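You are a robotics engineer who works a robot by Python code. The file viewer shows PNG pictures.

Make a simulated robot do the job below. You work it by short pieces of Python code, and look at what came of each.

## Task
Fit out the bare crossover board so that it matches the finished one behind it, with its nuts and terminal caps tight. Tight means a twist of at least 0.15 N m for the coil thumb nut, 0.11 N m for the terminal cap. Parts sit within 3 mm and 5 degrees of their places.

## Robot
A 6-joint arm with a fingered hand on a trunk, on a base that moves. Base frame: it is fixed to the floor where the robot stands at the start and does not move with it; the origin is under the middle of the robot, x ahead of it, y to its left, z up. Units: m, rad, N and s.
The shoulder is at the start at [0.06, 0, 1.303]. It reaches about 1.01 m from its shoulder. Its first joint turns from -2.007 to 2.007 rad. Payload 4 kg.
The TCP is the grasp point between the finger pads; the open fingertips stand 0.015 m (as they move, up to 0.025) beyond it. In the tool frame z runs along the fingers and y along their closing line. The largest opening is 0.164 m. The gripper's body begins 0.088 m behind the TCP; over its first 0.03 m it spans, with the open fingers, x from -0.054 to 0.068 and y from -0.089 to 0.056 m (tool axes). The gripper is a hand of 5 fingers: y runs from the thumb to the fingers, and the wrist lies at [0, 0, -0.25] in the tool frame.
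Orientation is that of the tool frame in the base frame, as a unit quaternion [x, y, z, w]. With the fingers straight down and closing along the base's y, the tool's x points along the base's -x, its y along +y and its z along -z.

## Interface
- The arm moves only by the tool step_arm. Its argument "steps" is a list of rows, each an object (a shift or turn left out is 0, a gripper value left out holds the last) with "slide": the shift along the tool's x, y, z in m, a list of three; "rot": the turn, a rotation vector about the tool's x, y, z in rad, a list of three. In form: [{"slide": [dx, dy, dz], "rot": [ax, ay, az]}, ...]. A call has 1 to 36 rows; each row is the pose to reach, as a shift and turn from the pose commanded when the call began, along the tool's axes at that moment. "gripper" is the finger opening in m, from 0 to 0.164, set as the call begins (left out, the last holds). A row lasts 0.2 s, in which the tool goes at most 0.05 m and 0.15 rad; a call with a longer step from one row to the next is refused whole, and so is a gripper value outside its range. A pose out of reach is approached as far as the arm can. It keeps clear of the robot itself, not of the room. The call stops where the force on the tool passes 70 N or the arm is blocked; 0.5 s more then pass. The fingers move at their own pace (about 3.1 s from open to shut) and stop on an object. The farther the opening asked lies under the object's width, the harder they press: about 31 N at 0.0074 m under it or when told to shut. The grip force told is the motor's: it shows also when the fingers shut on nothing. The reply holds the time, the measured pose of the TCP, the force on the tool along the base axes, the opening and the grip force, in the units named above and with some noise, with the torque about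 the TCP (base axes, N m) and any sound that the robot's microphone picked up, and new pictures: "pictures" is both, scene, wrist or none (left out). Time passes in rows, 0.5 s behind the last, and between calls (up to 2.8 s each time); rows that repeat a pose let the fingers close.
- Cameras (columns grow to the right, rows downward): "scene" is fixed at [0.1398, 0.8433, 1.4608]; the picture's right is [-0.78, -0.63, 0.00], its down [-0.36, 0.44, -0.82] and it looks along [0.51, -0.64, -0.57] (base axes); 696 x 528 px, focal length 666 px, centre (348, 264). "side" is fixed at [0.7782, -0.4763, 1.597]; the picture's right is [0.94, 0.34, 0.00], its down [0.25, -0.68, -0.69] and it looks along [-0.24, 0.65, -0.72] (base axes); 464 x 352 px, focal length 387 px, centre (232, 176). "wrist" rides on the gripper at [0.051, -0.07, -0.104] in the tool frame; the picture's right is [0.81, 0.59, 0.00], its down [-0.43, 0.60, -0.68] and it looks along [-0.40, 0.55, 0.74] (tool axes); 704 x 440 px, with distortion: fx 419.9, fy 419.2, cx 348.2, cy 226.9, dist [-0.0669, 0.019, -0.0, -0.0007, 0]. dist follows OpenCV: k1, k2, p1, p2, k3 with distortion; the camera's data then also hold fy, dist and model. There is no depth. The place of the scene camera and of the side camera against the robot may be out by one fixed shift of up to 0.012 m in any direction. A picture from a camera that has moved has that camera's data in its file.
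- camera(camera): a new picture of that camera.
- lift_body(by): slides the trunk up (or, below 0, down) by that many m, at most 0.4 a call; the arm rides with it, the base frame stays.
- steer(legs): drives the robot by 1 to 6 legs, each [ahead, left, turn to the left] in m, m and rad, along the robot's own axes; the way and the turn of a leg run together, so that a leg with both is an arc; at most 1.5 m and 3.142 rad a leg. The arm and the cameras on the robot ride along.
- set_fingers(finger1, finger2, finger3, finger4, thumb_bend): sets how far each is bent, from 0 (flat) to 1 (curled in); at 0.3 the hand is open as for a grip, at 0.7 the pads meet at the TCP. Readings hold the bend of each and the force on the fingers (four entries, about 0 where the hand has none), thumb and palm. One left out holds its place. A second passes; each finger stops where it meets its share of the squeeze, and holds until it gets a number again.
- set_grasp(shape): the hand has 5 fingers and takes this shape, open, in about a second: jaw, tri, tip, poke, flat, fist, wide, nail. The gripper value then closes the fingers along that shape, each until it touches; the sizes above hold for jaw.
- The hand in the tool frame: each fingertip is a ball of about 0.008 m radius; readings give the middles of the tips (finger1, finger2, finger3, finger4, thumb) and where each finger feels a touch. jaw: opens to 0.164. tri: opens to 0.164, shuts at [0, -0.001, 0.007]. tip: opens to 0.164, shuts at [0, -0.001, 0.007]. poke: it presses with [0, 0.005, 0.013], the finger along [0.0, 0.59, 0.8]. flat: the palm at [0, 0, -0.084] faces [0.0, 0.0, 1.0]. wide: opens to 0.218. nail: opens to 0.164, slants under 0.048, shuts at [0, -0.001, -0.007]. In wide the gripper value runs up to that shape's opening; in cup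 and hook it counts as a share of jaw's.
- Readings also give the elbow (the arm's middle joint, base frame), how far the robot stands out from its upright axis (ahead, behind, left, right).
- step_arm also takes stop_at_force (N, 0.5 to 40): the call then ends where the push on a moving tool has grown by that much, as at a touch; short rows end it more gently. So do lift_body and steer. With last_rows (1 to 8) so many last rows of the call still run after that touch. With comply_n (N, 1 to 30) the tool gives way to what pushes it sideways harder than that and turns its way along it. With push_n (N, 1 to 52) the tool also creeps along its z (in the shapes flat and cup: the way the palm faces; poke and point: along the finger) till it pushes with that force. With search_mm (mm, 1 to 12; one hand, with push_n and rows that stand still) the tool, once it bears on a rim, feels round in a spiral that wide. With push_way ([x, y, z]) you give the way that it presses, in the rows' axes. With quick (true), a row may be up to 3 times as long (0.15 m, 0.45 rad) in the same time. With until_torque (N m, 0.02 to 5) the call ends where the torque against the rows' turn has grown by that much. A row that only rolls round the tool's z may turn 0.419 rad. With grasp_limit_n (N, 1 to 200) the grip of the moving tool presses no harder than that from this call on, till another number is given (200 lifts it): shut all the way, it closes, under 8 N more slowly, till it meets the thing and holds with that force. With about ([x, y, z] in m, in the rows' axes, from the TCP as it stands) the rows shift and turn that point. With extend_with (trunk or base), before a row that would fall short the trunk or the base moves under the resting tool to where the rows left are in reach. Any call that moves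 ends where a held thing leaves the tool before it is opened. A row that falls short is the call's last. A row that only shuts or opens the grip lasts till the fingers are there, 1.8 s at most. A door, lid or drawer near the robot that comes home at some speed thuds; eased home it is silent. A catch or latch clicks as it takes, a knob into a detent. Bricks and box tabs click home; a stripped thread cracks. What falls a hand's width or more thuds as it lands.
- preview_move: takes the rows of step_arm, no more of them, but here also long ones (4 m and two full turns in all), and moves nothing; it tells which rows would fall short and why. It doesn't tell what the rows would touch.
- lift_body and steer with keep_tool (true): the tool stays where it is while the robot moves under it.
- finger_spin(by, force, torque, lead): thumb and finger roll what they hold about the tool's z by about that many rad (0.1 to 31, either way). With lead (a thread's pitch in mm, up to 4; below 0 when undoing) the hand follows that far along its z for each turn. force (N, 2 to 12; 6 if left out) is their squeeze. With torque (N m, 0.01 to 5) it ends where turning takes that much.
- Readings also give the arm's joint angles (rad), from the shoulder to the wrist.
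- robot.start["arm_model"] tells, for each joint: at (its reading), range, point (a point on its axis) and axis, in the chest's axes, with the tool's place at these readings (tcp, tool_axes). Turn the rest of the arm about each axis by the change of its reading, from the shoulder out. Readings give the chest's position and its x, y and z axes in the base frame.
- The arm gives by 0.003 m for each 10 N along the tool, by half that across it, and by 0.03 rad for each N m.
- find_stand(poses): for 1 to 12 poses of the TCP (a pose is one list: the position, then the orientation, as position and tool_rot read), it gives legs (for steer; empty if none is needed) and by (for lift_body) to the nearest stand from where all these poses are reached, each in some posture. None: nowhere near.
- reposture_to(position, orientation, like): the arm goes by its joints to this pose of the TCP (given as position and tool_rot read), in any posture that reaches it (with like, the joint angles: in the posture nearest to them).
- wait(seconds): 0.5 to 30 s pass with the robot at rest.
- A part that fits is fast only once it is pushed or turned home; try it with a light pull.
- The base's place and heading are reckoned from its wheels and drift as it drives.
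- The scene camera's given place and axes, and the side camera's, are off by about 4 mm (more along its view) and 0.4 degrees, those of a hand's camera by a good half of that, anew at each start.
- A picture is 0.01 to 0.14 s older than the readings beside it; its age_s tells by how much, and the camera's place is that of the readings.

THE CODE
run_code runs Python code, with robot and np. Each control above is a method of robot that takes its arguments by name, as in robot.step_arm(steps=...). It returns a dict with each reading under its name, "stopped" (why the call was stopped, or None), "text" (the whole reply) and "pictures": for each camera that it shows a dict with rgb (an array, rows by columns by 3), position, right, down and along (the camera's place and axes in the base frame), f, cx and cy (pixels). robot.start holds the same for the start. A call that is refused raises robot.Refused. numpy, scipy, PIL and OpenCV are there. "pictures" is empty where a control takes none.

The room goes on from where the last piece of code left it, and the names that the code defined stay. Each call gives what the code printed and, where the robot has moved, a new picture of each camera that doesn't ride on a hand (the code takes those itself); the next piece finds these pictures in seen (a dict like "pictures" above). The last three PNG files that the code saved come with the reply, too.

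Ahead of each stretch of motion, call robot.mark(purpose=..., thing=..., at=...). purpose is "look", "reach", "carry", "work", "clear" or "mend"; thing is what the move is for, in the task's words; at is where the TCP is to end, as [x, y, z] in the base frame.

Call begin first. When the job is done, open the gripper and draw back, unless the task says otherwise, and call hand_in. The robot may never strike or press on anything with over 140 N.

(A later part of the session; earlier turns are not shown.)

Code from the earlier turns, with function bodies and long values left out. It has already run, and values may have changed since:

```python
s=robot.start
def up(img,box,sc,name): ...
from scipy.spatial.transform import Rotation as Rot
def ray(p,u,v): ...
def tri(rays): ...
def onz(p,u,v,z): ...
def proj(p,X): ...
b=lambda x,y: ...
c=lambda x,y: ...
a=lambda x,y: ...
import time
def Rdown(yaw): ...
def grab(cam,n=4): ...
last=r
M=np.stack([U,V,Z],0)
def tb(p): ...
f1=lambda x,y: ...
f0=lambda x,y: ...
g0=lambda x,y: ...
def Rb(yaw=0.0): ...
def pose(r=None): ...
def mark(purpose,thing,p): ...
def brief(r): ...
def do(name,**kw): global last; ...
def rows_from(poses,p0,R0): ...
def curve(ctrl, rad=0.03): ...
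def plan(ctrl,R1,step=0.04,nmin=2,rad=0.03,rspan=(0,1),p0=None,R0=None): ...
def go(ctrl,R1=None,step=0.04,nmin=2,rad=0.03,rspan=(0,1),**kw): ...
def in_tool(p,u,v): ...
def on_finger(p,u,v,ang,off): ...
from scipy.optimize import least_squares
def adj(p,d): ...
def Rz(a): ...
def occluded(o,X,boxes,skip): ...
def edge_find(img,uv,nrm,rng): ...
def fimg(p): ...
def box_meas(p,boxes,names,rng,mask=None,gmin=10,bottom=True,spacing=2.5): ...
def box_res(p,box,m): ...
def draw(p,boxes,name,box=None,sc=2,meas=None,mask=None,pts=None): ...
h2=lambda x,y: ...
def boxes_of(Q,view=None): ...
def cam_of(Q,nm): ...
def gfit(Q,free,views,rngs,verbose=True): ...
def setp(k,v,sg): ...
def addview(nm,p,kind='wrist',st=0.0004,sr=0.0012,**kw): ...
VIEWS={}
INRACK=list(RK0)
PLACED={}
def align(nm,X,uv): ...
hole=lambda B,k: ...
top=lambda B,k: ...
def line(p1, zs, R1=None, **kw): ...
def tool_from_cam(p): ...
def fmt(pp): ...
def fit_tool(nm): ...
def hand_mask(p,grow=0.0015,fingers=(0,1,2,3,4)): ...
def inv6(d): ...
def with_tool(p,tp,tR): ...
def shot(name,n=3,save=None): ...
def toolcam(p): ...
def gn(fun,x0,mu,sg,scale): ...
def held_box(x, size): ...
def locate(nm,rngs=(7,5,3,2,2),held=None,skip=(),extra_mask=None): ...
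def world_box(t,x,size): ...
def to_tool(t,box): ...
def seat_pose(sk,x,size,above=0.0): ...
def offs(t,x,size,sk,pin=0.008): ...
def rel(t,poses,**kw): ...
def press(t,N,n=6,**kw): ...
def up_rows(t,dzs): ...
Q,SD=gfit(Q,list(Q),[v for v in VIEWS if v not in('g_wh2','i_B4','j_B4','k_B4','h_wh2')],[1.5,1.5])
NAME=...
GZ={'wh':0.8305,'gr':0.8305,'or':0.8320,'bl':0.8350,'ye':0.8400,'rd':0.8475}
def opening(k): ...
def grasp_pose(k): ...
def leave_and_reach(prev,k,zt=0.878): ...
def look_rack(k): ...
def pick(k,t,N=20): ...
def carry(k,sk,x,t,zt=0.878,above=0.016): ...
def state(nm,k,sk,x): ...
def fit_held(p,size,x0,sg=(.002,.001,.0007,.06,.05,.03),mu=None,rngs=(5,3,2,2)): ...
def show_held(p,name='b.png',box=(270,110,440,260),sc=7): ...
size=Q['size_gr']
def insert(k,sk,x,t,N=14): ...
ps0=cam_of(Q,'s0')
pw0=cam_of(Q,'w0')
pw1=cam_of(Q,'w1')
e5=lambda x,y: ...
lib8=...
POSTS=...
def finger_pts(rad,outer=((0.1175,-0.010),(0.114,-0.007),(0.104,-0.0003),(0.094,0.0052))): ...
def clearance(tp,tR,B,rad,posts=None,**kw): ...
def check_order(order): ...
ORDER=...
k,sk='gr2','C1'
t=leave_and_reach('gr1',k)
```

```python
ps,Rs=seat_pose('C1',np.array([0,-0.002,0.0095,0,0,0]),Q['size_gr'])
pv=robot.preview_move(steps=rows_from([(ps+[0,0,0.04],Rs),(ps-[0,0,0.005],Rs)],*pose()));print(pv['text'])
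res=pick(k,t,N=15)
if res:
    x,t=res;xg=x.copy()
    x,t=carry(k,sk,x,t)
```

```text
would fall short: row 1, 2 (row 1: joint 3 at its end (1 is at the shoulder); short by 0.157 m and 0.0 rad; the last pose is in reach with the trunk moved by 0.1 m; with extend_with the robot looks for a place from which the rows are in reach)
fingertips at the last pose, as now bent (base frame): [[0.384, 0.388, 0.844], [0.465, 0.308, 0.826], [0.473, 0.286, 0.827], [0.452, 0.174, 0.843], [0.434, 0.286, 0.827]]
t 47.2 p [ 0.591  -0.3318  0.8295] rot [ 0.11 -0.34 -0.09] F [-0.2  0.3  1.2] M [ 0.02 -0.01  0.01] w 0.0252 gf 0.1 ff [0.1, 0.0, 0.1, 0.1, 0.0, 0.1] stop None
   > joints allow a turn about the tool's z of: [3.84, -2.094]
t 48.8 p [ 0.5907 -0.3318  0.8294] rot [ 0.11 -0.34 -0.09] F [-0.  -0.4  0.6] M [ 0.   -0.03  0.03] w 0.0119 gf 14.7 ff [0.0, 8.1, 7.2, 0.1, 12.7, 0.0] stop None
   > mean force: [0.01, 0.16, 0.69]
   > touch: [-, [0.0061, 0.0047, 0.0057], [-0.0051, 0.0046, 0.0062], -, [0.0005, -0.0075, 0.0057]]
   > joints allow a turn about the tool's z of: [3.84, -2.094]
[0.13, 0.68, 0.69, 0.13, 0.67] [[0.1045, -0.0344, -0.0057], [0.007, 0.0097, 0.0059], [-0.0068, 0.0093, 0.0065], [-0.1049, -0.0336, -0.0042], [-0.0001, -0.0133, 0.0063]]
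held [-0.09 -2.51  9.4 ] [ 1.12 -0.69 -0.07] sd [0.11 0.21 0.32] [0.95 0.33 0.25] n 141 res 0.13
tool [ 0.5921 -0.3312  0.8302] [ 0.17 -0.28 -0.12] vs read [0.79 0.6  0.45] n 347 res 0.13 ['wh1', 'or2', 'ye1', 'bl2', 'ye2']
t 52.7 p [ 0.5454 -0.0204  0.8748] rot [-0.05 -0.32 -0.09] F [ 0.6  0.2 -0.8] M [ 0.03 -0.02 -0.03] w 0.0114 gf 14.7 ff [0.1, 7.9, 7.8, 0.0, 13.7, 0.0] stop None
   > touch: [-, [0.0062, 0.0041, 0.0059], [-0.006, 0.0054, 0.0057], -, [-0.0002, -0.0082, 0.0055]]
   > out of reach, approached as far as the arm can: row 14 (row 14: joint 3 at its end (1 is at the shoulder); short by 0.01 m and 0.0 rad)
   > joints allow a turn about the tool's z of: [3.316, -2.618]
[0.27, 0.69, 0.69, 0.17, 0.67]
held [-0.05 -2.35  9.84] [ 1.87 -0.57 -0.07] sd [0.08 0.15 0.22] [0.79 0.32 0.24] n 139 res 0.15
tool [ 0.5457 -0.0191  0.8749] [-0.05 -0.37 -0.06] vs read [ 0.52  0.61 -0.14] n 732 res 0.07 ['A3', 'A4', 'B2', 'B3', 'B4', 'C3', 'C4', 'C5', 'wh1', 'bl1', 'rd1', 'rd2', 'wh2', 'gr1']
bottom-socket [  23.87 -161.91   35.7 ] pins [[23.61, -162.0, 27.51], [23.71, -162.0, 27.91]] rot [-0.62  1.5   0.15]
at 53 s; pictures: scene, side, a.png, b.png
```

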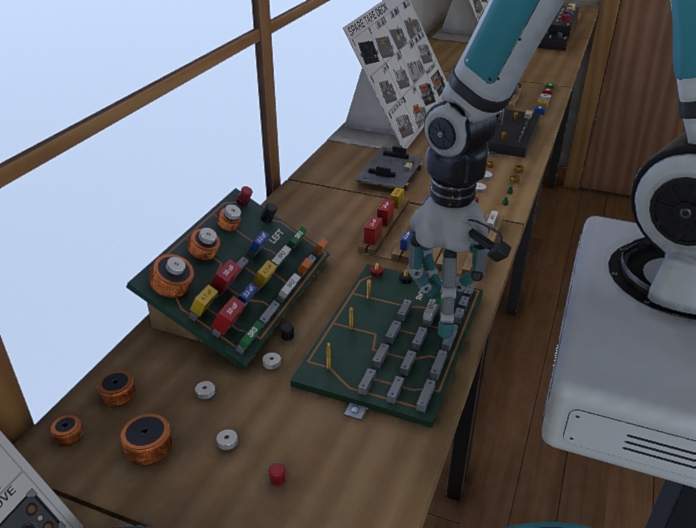

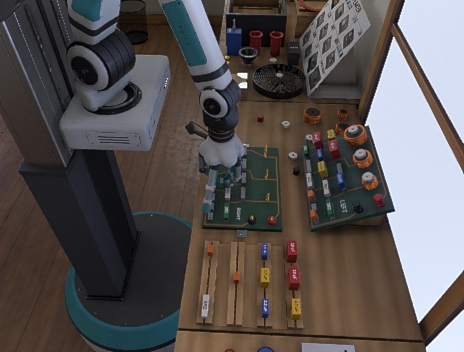

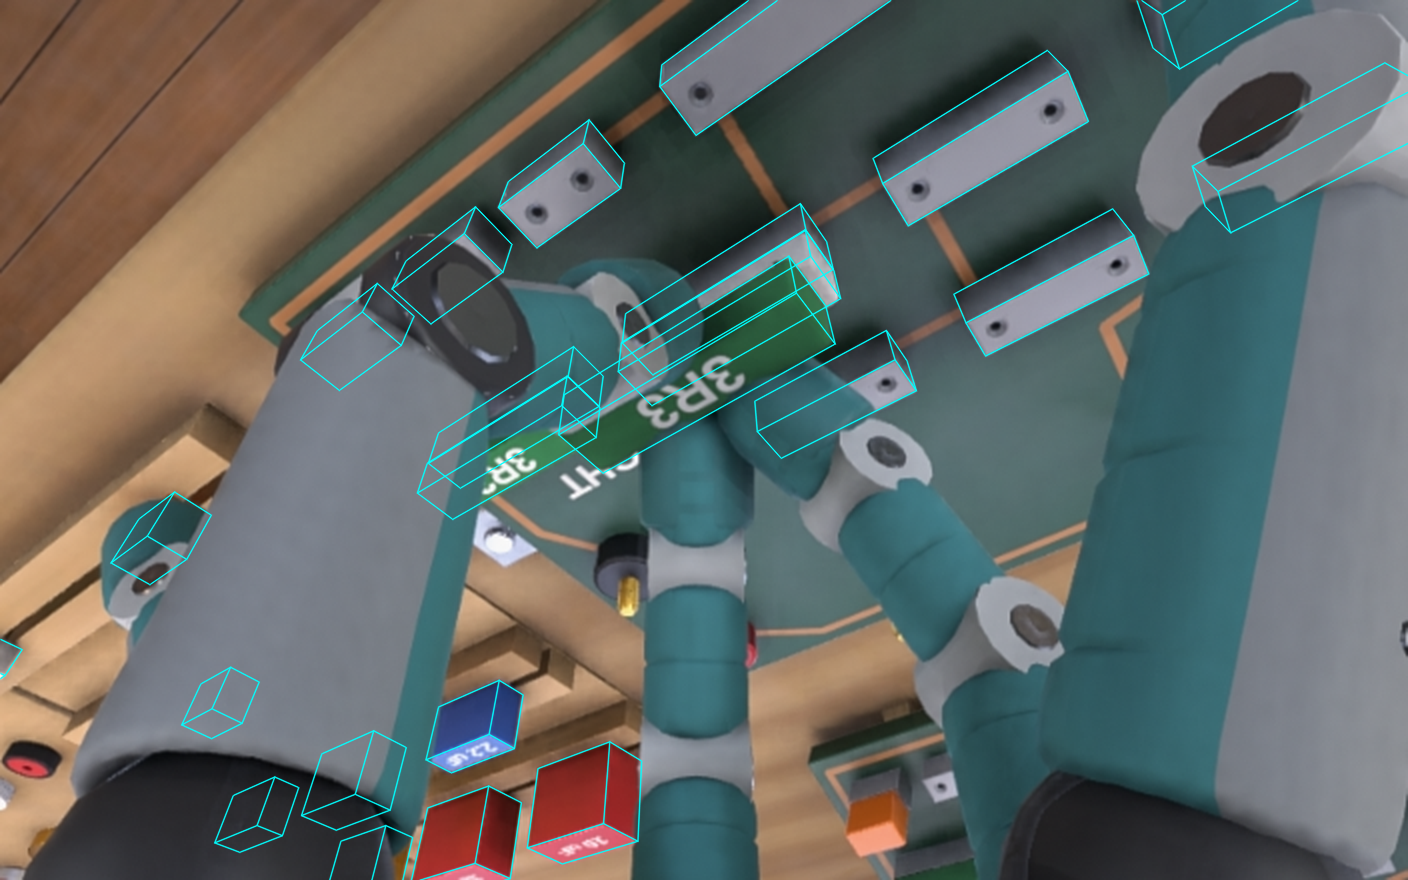

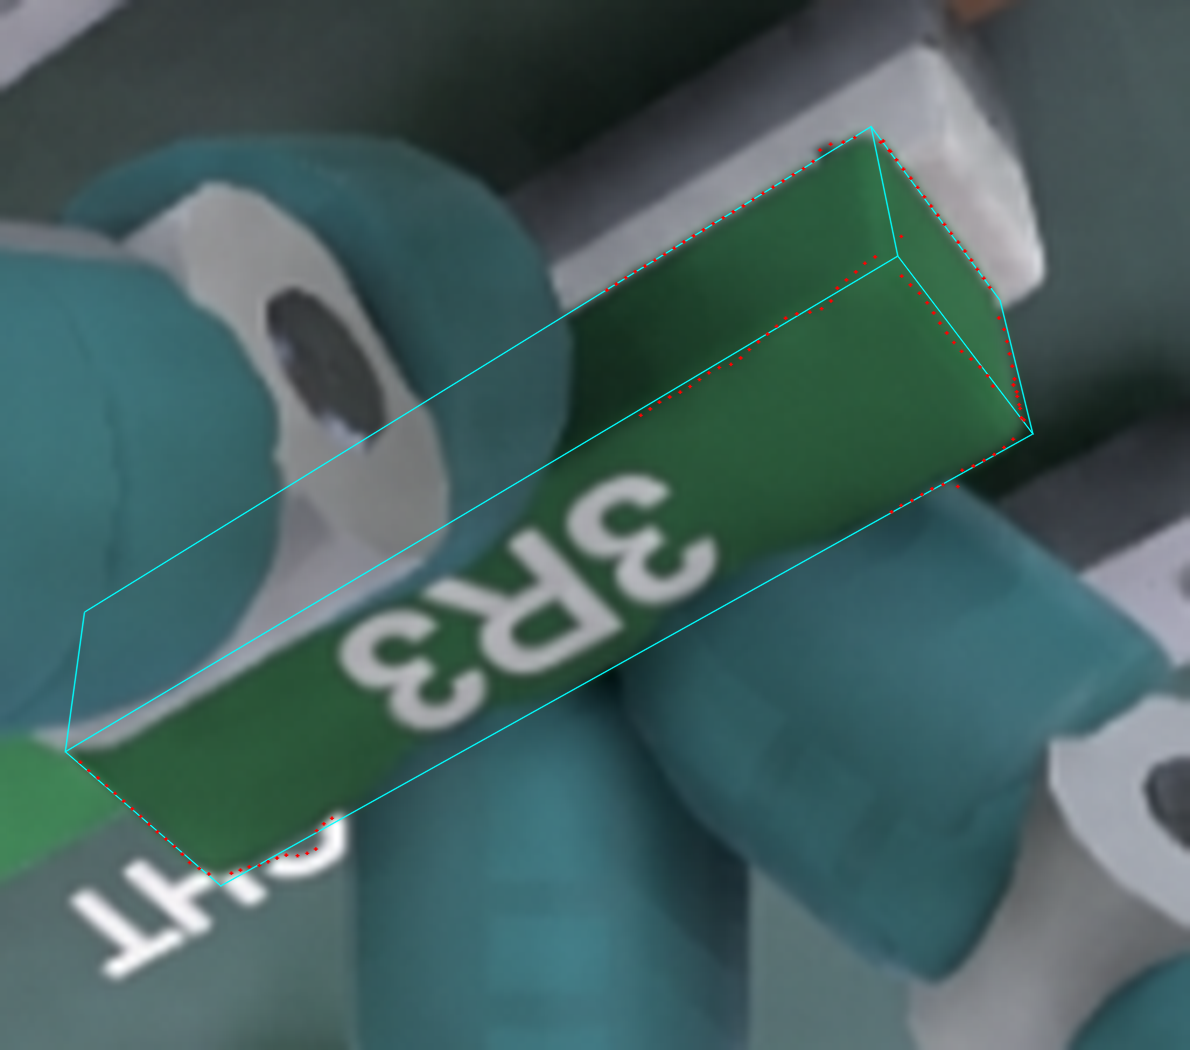

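```python
print(last['joint angles'],last['chest position'])
am=s['arm_model']
def fk(qs):
    T=np.eye(4)
    for i in range(7):
        ax=np.array(am['axis'][i],float)
        if not ax.any(): continue
        R=Rot.from_rotvec(ax/np.linalg.norm(ax)*(qs[i]-am['at'][i])).as_matrix();A=np.eye(4);A[:3,:3]=R;pt=np.array(am['point'][i]);A[:3,3]=pt-R@pt;T=T@A
    return T[:3,:3]@np.array(am['tcp'])+T[:3,3],T[:3,:3]@np.array(am['tool_axes']).T
def ik(p,R,chest,q0=None):
    Rc=M@np.array(last['chest axes']).T;pl=Rc.T@(p-chest);Rl=Rc.T@R;q0=np.array(q0 if q0 is not None else [0.3,0.5,0,2.0,0,0.5,-0.3])
    def f(y):
        qs=q0.copy();qs[[0,1,3,5,6]]=y;a_,b_=fk(qs);return np.r_[a_-pl,0.2*Rot.from_matrix(b_.T@Rl).as_rotvec()]
    r=least_squares(f,q0[[0,1,3,5,6]]);return r.x,np.linalg.norm(r.fun)
ch=M@np.array(last['chest position']);print(ch,ik(*pose(),ch))
for dz in(0,0.06,0.10,0.13,0.16,0.22,0.30):
    print('dz',dz)
    for nm,p_ in dict(C1=[.5215,.14,.838],C1h=[.5215,.14,.878],C2h=[.525,.085,.878],C3=[.5215,.019,.838],C4=[.5215,-.034,.84],C6=[.5215,-.097,.84],B2=[.561,.092,.846],B2h=[.561,.092,.885],A2=[.601,.092,.858],A4=[.601,-.017,.846],st2=[.661,.045,.86],st3=[.663,-.035,.86],coil=[.918,.364,.82],ye2=[.715,-.33,.84]).items():
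        y,e=ik(np.array(p_),Rb(),ch+[0,0,dz]);print('  %s el %.2f wr %.2f%s'%(nm,y[2],y[3],'' if e<1e-3 else ' X'),end=';')
    print()
```

```text
[0.38, 0.183, 0.0, 2.56, 0.009, 0.391, -0.389] [0.1734, 0.1511, 1.1431]
[0.2108 0.092  1.1431] (array([ 0.3829,  0.1895,  2.5564,  0.391 , -0.3844]), np.float64(0.0003166903965977959))
dz 0
  C1 el 2.66 wr 0.22;  C1h el 2.67 wr 0.37;  C2h el 2.67 wr 0.37;  C3 el 2.64 wr 0.23;  C4 el 2.59 wr 0.26;  C6 el 2.49 wr 0.31;  B2 el 2.56 wr 0.30;  B2h el 2.57 wr 0.43;  A2 el 2.45 wr 0.39;  A4 el 2.39 wr 0.38;  st2 el 2.26 wr 0.47;  st3 el 2.20 wr 0.50;  coil el 0.96 wr 1.02;  ye2 el 1.47 wr 0.81;
dz 0.06
  C1 el 2.60 wr 0.02;  C1h el 2.64 wr 0.15;  C2h el 2.64 wr 0.15;  C3 el 2.59 wr 0.04;  C4 el 2.54 wr 0.08;  C6 el 2.45 wr 0.15;  B2 el 2.52 wr 0.12;  B2h el 2.55 wr 0.23;  A2 el 2.42 wr 0.22;  A4 el 2.36 wr 0.23;  st2 el 2.23 wr 0.34;  st3 el 2.17 wr 0.37;  coil el 0.90 wr 0.96;  ye2 el 1.43 wr 0.73;
dz 0.1
  C1 el 2.55 wr -0.08;  C1h el 2.60 wr 0.02;  C2h el 2.60 wr 0.02;  C3 el 2.53 wr -0.07;  C4 el 2.49 wr -0.02;  C6 el 2.40 wr 0.05;  B2 el 2.47 wr 0.02;  B2h el 2.52 wr 0.12;  A2 el 2.38 wr 0.13;  A4 el 2.31 wr 0.14;  st2 el 2.20 wr 0.26;  st3 el 2.14 wr 0.29;  coil el 0.83 wr 0.94;  ye2 el 1.39 wr 0.68;
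dz 0.13
  C1 el 2.50 wr -0.15;  C1h el 2.56 wr -0.06;  C2h el 2.56 wr -0.06;  C3 el 2.49 wr -0.14;  C4 el 2.44 wr -0.08;  C6 el 2.36 wr -0.00;  B2 el 2.43 wr -0.05;  B2h el 2.48 wr 0.04;  A2 el 2.34 wr 0.07;  A4 el 2.27 wr 0.08;  st2 el 2.16 wr 0.20;  st3 el 2.11 wr 0.24;  coil el 0.76 wr 0.94;  ye2 el 1.35 wr 0.66;
dz 0.16
  C1 el 2.45 wr -0.21;  C1h el 2.52 wr -0.13;  C2h el 2.52 wr -0.13;  C3 el 2.43 wr -0.19;  C4 el 2.39 wr -0.14;  C6 el 2.31 wr -0.06;  B2 el 2.38 wr -0.10;  B2h el 2.44 wr -0.03;  A2 el 2.29 wr 0.01;  A4 el 2.23 wr 0.03;  st2 el 2.12 wr 0.16;  st3 el 2.07 wr 0.20;  coil el 0.67 wr 0.94;  ye2 el 1.30 wr 0.63;
dz 0.22
  C1 el 2.32 wr -0.28;  C1h el 2.41 wr -0.24;  C2h el 2.41 wr -0.24;  C3 el 2.31 wr -0.27;  C4 el 2.27 wr -0.22;  C6 el 2.19 wr -0.13;  B2 el 2.26 wr -0.18;  B2h el 2.34 wr -0.14;  A2 el 2.19 wr -0.07;  A4 el 2.12 wr -0.04;  st2 el 2.03 wr 0.08;  st3 el 1.97 wr 0.12;  coil el 0.21 wr 1.08;  ye2 el 1.19 wr 0.60;
dz 0.3
  C1 el 2.13 wr -0.33;  C1h el 2.23 wr -0.32;  C2h el 2.23 wr -0.32;  C3 el 2.12 wr -0.32;  C4 el 2.08 wr -0.27;  C6 el 2.01 wr -0.19;  B2 el 2.08 wr -0.24;  B2h el 2.17 wr -0.22;  A2 el 2.02 wr -0.14;  A4 el 1.95 wr -0.10;  st2 el 1.86 wr 0.02;  st3 el 1.81 wr 0.06;  coil el 0.21 wr 0.89 X;  ye2 el 0.96 wr 0.60;
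at 53 s; pictures: none, as the robot has not moved
```

```python
for nm,p_ in dict(C1=[.5215,.14,.838],C1h=[.5215,.14,.885],C3=[.5215,.019,.838],coil=[.918,.364,.82],coilh=[.918,.364,.90],ye2=[.715,-.33,.84]).items():
    print(nm,ik(np.array(p_),Rb(),ch+[-0.06,0.08,0]))
lib9=r'''
O=np.zeros(3)
def tb(p):
    q=dict(p)
    for k in ('position','right','down','along'): q[k]=M@np.array(p[k],float)
    q['position']=q['position']+O
    Rm=np.stack([q['right'],q['down'],q['along']],1);u_,_,vt=np.linalg.svd(Rm);Rm=u_@vt
    q['right'],q['down'],q['along']=Rm.T
    return q
def pose(r=None):
    r=r or last
    return M@np.array(r['position'])+O, M@Rot.from_quat(r['tool_rot']).as_matrix()
def mark(purpose,thing,p):
    robot.mark(purpose=purpose,thing=thing,at=[round(float(x),4) for x in M.T@(np.array(p,float)-O)])
def reanchor(t_true,t_read,gain=1.0):
    global M,O
    a=Rot.from_matrix(t_true[1]@t_read[1].T).as_rotvec()[2]*gain;d=(t_true[0]-t_read[0])*gain;d[2]=0
    R=Rz(a);M=R@M;O=R@(O-t_read[0])+t_read[0]+d;print('reanchor',d*1000,np.degrees(a))
'''
open('lib9.py','w').write(lib9);exec(lib9);M0=M.copy()
mark('mend','3R3 resistor',pose()[0])
r=do('steer',legs=[[-0.06,0.08,0.0]],keep_tool=True);print(r['joint angles'],r['robot x, y, heading'])
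p=shot('base2');x=fit_held(p,size,x);t=locate('base2',rngs=(12,9,7,5,3,2,2),held=(x,size))
B=boxes_of(Q);B['h']=world_box(t,x,size);draw(cam_of(Q,'base2'),B,'a.png')
```

```text
C1 (array([ 0.0983,  0.3456,  2.4939,  0.3027, -0.1014]), np.float64(8.231352234698848e-05))
C1h (array([ 0.0984,  0.1879,  2.5078,  0.4465, -0.1015]), np.float64(7.776256712225267e-05))
C3 (array([ 0.4523,  0.3954,  2.3952,  0.3517, -0.4554]), np.float64(5.103138570555103e-05))
coil (array([-0.268 ,  1.2956,  0.7024,  1.1441,  0.265 ]), np.float64(8.233190708166773e-05))
coilh (array([-0.2679,  1.1667,  0.7401,  1.2352,  0.2649]), np.float64(8.117747801595456e-05))
ye2 (array([ 0.7787,  1.1583,  0.9124,  1.0716, -0.7818]), np.float64(3.3782356808708903e-07))
t 55.4 p [ 0.5464 -0.0211  0.8749] rot [-0.05 -0.32  0.07] F [1.3 0.4 0. ] M [0.03 0.01 0.  ] w 0.0118 gf 15.4 ff [0.0, 8.7, 8.3, 0.0, 15.3, 0.0] stop None
   > touch: [-, [0.0075, 0.0041, 0.0052], [-0.0057, 0.0046, 0.006], -, [0.0002, -0.0085, 0.0053]]
[0.517, 0.346, 0.0, 2.295, 0.009, 0.496, -0.525] [0.0922, 0.2085, 0.306]
held [ 0.02 -2.66  9.66] [ 0.16 -0.76 -0.27] sd [0.09 0.16 0.25] [0.78 0.34 0.23] n 135 res 0.15
tool [ 0.5461 -0.0203  0.8754] [-0.04 -0.35  0.01] vs read [-0.52  0.49 -0.27] n 725 res 0.06 ['A3', 'A4', 'B2', 'B3', 'B4', 'C3', 'C4', 'C5', 'wh1', 'bl1', 'rd1', 'rd2', 'wh2', 'gr1']
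at 55 s; pictures: scene, side, a.png
```

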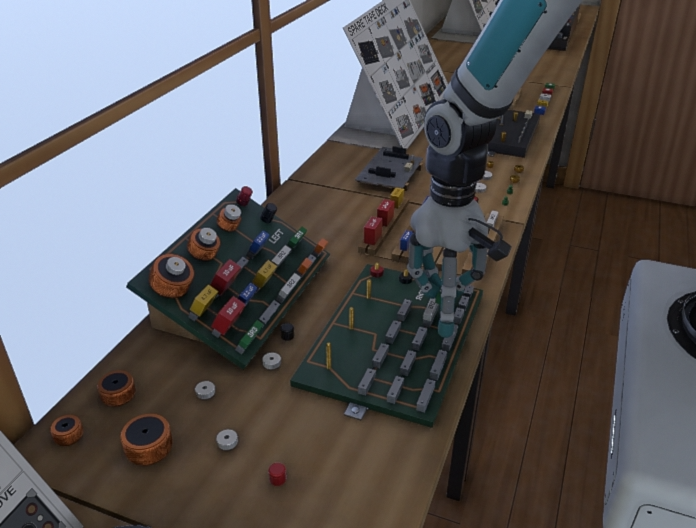

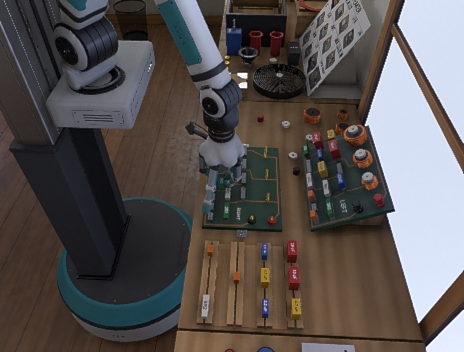

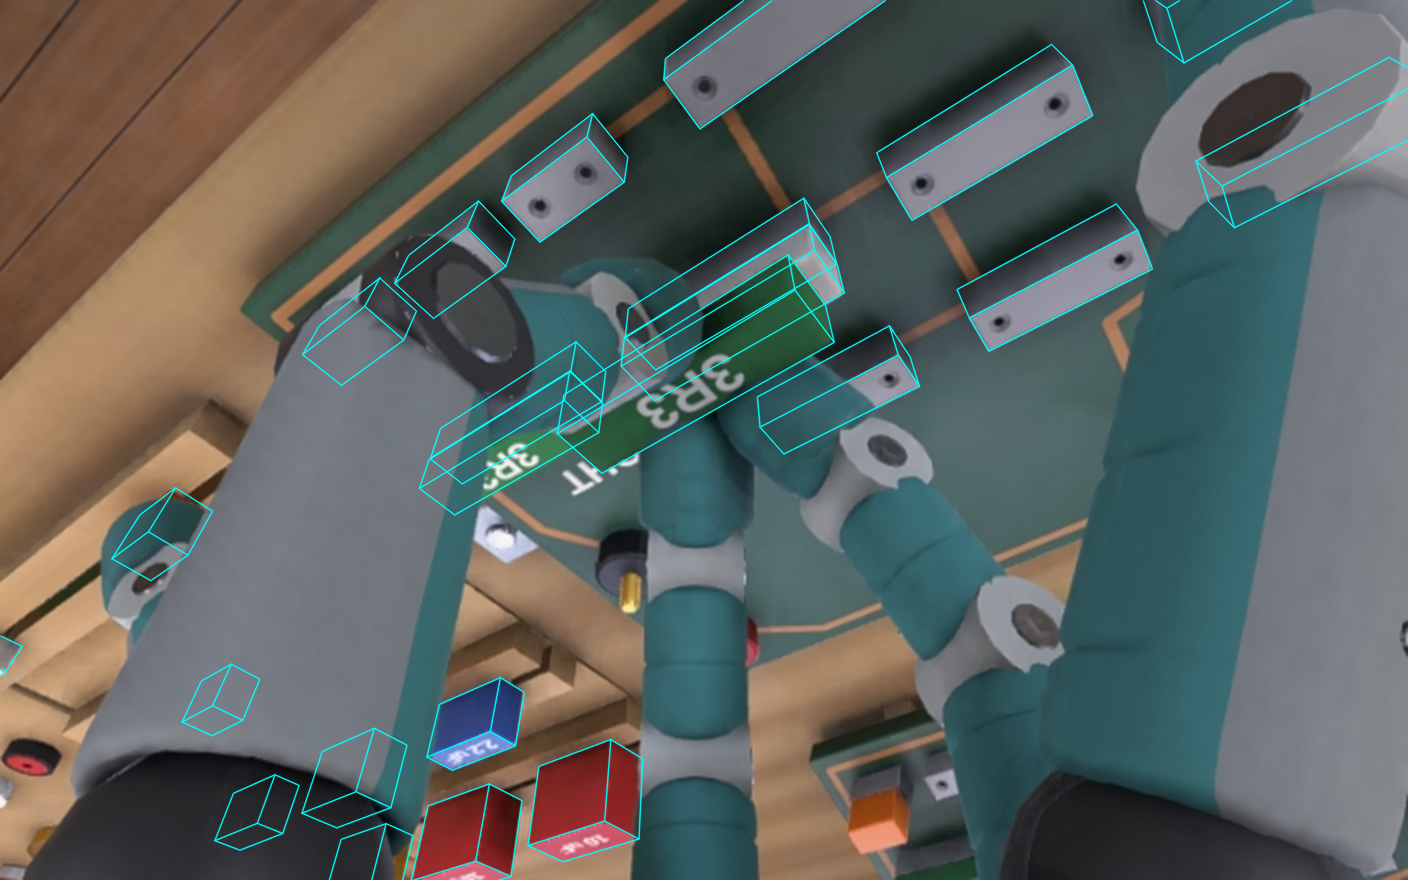

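```python
lib10=r'''
def checked(rows):
    pv=robot.preview_move(steps=rows)['text']
    if 'would fall short' in pv.split('\n')[0] and 'none' not in pv.split('\n')[0][:24]: raise RuntimeError(pv)
    return rows
def go(ctrl,R1=None,step=0.04,nmin=2,rad=0.03,rspan=(0,1),**kw):
    if R1 is None: R1=pose()[1]
    return do('step_arm',steps=checked(plan(ctrl,R1,step,nmin,rad,rspan)),**kw)
def carry(k,sk,x,t,zt=0.878,above=0.016,lift=True,**kw):
    size=Q['size_'+k[:2]];xl=x.copy();xl[3:]*=0.6
    pt,Rt=seat_pose(sk,xl,size,above);mark('carry',NAME[k[:2]],seat_pose(sk,xl,size)[0])
    p0,R0=t;zt=max(zt,pt[2]+0.015)
    rows=checked(plan(([[p0[0],p0[1],zt]] if lift else [])+[[pt[0],pt[1],zt],pt],Rt,step=0.035,rad=0.022,rspan=(0.2,0.9),p0=p0,R0=R0))
    r=do('step_arm',steps=rows,**kw);print(r['bend'])
    nm='s_'+sk;p=shot(nm);x=fit_held(p,size,x);t=locate(nm,held=(x,size));offs(t,x,size,sk)
    B=boxes_of(Q);B['h']=world_box(t,x,size);draw(cam_of(Q,nm),B,'a.png');show_held(p,'b.png');return x,t
'''
open('lib10.py','w').write(lib10);exec(lib10)
print(robot.preview_move(steps=[{'slide':[0.1,0,0]}])['text'])
VIEWS.pop('s_C1')
x,t=carry(k,sk,(x+xg)/2,t,zt=0.875,lift=False)
```

```text
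every row is in reach
fingertips at the last pose, as now bent (base frame): [[0.442, 0.317, 0.87], [0.503, 0.25, 0.87], [0.507, 0.237, 0.87], [0.495, 0.135, 0.875], [0.484, 0.237, 0.869]]
t 57.2 p [0.5222 0.1425 0.8553] rot [ 0.27 -0.37 -0.09] F [-0.2  0.5  0.1] M [ 0.01 -0.01 -0.01] w 0.0118 gf 15.0 ff [0.0, 8.5, 8.1, 0.0, 15.2, 0.1] stop None
   > touch: [-, [0.0072, 0.0044, 0.0065], [-0.0066, 0.0049, 0.0057], -, [0.0003, -0.0081, 0.0059]]
   > joints allow a turn about the tool's z of: [3.142, -2.793]
[0.27, 0.69, 0.69, 0.17, 0.67]
held [ 0.03 -2.77  9.5 ] [-1.18 -0.51 -0.15] sd [0.1  0.18 0.26] [0.9  0.33 0.23] n 139 res 0.11
tool [0.5223 0.1423 0.8546] [ 0.28 -0.47 -0.  ] vs read [-0.26 -0.52 -0.53] n 286 res 0.13 ['A1', 'A2', 'A3', 'B1', 'B2', 'B3', 'C1', 'C6']
bottom-socket [ 0.34 -0.33 15.79] pins [[0.48, -0.36, 7.72], [0.66, -0.36, 7.87]] rot [-0.23 -1.65  0.28]
at 57 s; pictures: scene, side, a.png, b.png
```

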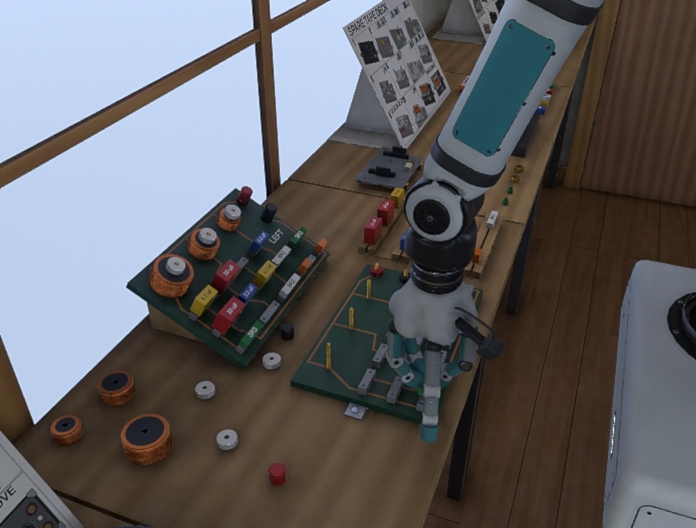

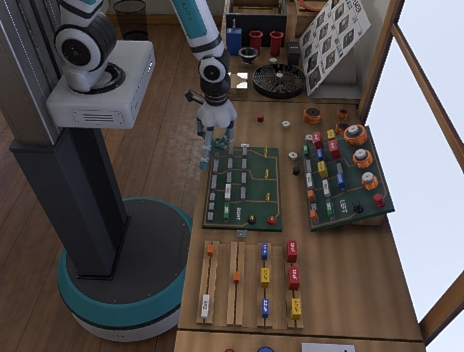

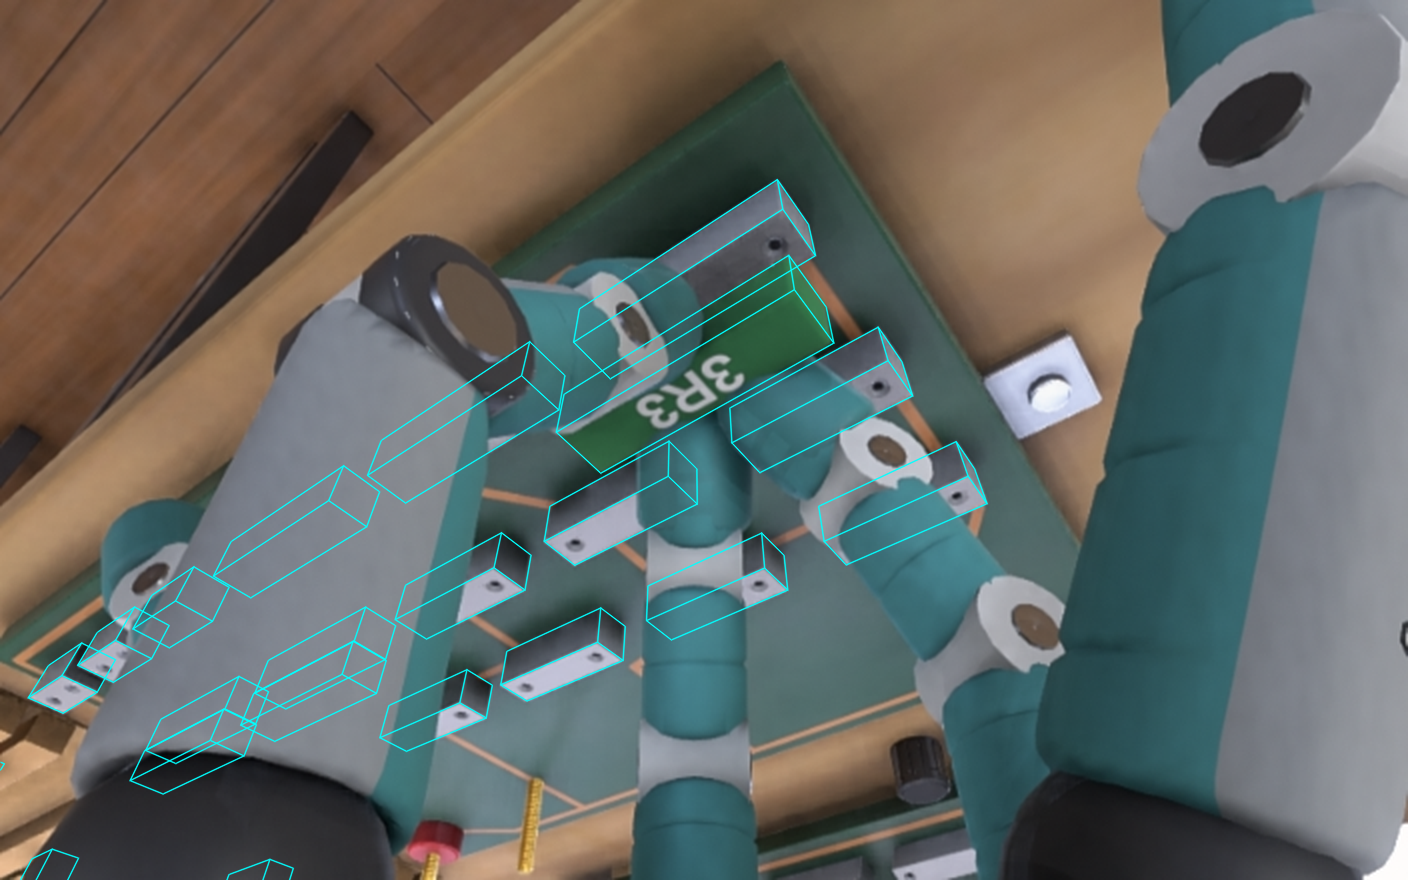

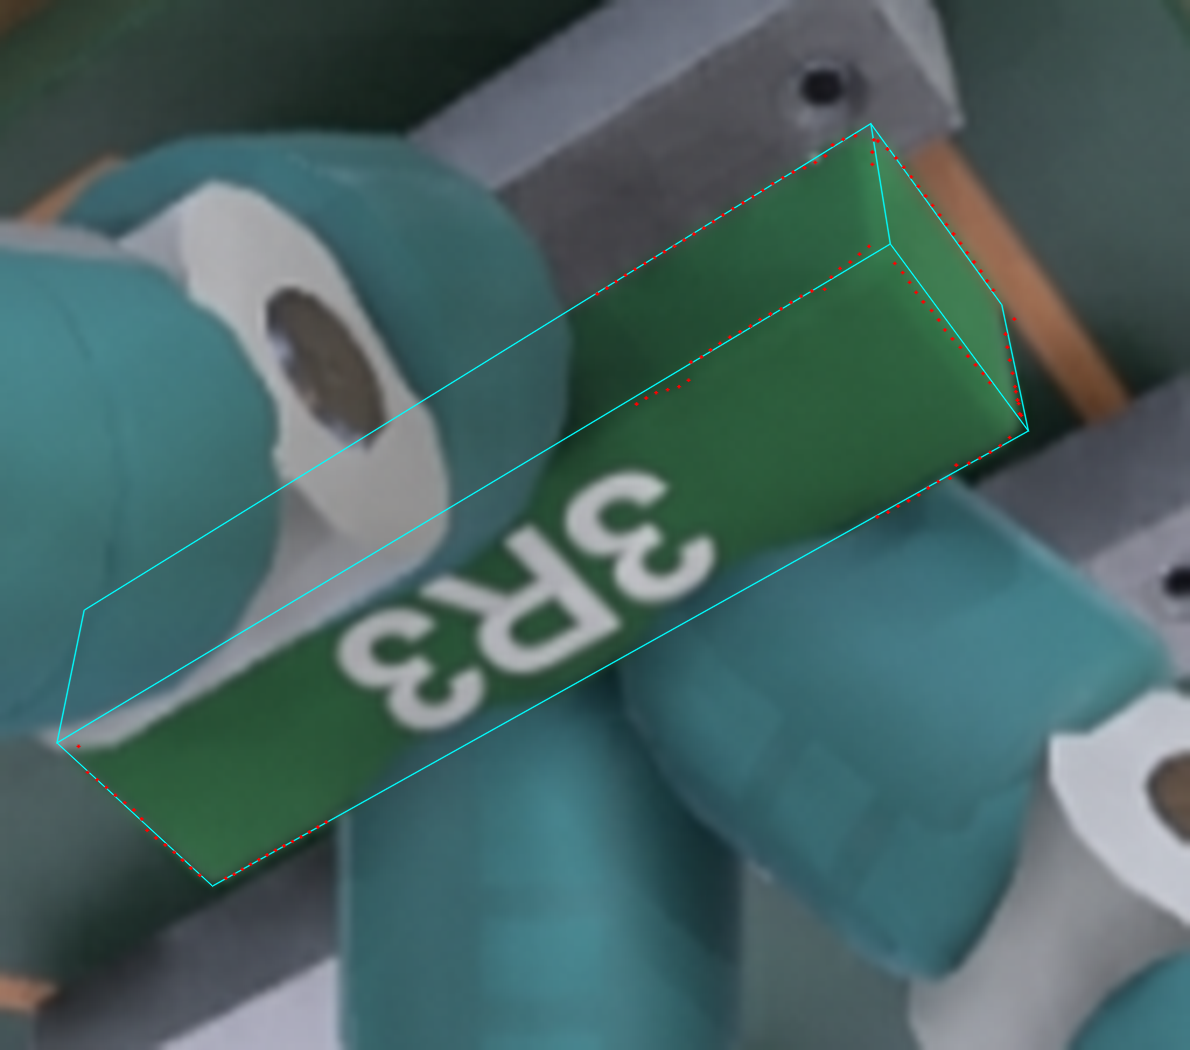

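```python
def refit(n=2):
    global Q,SD
    Q,SD=gfit(Q,list(Q),list(VIEWS),[1.5]*n,verbose=False)
    print({k_:np.round(Q[k_],4).tolist() for k_ in('he','board','rackz')})
for v in('base2','g_gr1','g_gr2'): VIEWS.pop(v,None)
t0=time.time();refit();print(time.time()-t0);t=locate('s_C1',held=(x,size));offs(t,x,size,sk)
x,t,ok=insert(k,sk,x,t);print(ok)
if ok:
    prev=k;k,sk='wh1','C3'
    t=leave_and_reach(prev,k)
```

```text
{'he': [-0.0003, -0.0011, -0.0002, -0.003, 0.0011, -0.0022], 'board': [0.5592, 0.0, -0.0045, 0.8243], 'rackz': [0.8152]}
7.829080820083618
tool [0.5226 0.1428 0.855 ] [ 0.3  -0.47 -0.02] vs read [ 0.04  0.06 -0.15] n 288 res 0.12 ['A1', 'A2', 'A3', 'B1', 'B2', 'B3', 'C1', 'C6']
bottom-socket [ 0.09 -0.33 15.84] pins [[0.19, -0.36, 7.77], [0.44, -0.36, 7.91]] rot [-0.22 -1.64  0.38]
t 59.1 p [0.5224 0.1432 0.8437] rot [ 0.84  1.18 -0.51] F [ 0.9 -0.8 -0.4] M [ 0.01 -0.01  0.02] w 0.0119 gf 15.2 ff [0.2, 8.6, 8.3, 0.1, 14.9, 0.0] stop stopped in row 7: the force on the tool changed by as much as was asked; the commanded pose now lies on the row's line, as far along as the tool got
   > touch: [-, [0.0056, 0.0047, 0.0062], [-0.0059, 0.0037, 0.006], -, [0.0002, -0.0082, 0.0063]]
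   > joints allow a turn about the tool's z of: [3.142, -2.793]
   > stopped in row 7: the force on the tool changed by as much as was asked; the commanded pose now lies on the row's line, as far along as the tool got
held [ 0.17 -2.87  9.04] [-1.65 -0.67 -0.3 ] sd [0.12 0.21 0.3 ] [0.91 0.34 0.3 ] n 141 res 0.13
tool [0.523  0.1433 0.8449] [ 0.71  1.23 -0.5 ] vs read [-0.21  0.1  -0.09] n 286 res 0.11 ['A1', 'A2', 'A3', 'B1', 'B2', 'B3', 'C1', 'C2', 'C6']
bottom-socket [-0.01  0.4   6.26] pins [[0.03, 0.41, -1.73], [0.07, 0.41, -1.75]] rot [ 0.03 -0.42  0.06]
t 60.5 p [0.5234 0.1427 0.8377] rot [ 0.84  1.18 -0.67] F [-0.1 -0.8  9.1] M [-0.02  0.05 -0.01] w 0.0127 gf 14.9 ff [0.0, 10.2, 9.7, 0.1, 18.5, 0.0] stop None
   > mean force: [0.4, -0.44, 6.83]
   > touch: [-, [0.006, 0.004, 0.006], [-0.007, 0.0041, 0.0053], -, [0.0002, -0.0079, 0.0049]]
   > joints allow a turn about the tool's z of: [3.142, -2.793]
   > heard: snap
held [-0.19 -2.44  8.47] [-0.35 -0.68 -0.41] sd [0.09 0.19 0.29] [0.82 0.34 0.28] n 138 res 0.1
tool [0.523  0.1434 0.8382] [ 0.69  1.23 -0.55] vs read [-1.16 -0.09 -0.46] n 261 res 0.09 ['A1', 'A2', 'A3', 'B1', 'B2', 'B3', 'C1', 'C2', 'C6']
bottom-socket [0.35 0.07 0.14] pins [[0.18, 0.08, -7.85], [0.27, 0.08, -7.86]] rot [0.02 0.89 0.13]
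t 61.3 p [0.5223 0.1445 0.8397] rot [ 0.84  1.18 -0.51] F [-0.4 -1.7 -4. ] M [-0.04 -0.04 -0.01] w 0.0129 gf 14.7 ff [0.0, 8.4, 8.1, 0.0, 15.3, 0.0] stop None
   > mean force: [1.04, -1.14, -3.45]
   > touch: [-, [0.0068, 0.0043, 0.0066], [-0.007, 0.0045, 0.0065], -, [0.0005, -0.0082, 0.0063]]
   > joints allow a turn about the tool's z of: [3.142, -2.793]
held [-0.05 -2.64  8.98] [-0.96 -0.43 -0.47] sd [0.09 0.19 0.29] [0.81 0.34 0.27] n 139 res 0.1
tool [0.5228 0.1434 0.8394] [ 0.7   1.3  -0.53] vs read [ 0.36 -1.15 -0.96] n 264 res 0.1 ['A1', 'A2', 'A3', 'B1', 'B2', 'B3', 'C1', 'C2', 'C6']
bottom-socket [0.01 0.29 0.8 ] pins [[-0.1, 0.33, -7.11], [0.03, 0.33, -7.29]] rot [0.28 0.35 0.2 ]
True
t 62.8 p [0.5224 0.1449 0.8398] rot [ 0.84  1.18 -0.67] F [-0.4 -0.5 -1.1] M [-0.03 -0.02 -0.02] w 0.0236 gf 0.0 ff [0.0, 0.0, 0.0, 0.0, 0.0, 0.0] stop None
   > mean force: [0.32, -0.08, -0.99]
   > joints allow a turn about the tool's z of: [3.142, -2.793]
t 68.3 p [ 0.5302 -0.3313  0.8497] rot [ 0.12  0.23 -0.09] F [0.5 0.3 0.1] M [-0.01  0.04 -0.04] w 0.0244 gf 0.2 ff [0.0, 0.0, 0.0, 0.1, 0.0, 0.0] stop None
   > joints allow a turn about the tool's z of: [4.014, -1.92]
tool [ 0.5295 -0.3314  0.8507] [-0.04  0.26 -0.23] vs read [-0.65  0.07 -0.41] n 198 res 0.15 ['wh1', 'or2', 'bl2']
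wh1 [ 0.5276 -0.3306 -0.0027] was [ 0.5276 -0.3306 -0.0047] n 198 tips [0.0119, 0.0167, 0.0075] [0.0, -0.0198, 0.006] [0.0, 0.64, 0.65, 0.0, 0.64]
at 68 s; pictures: scene, side, b.png, a.png
```

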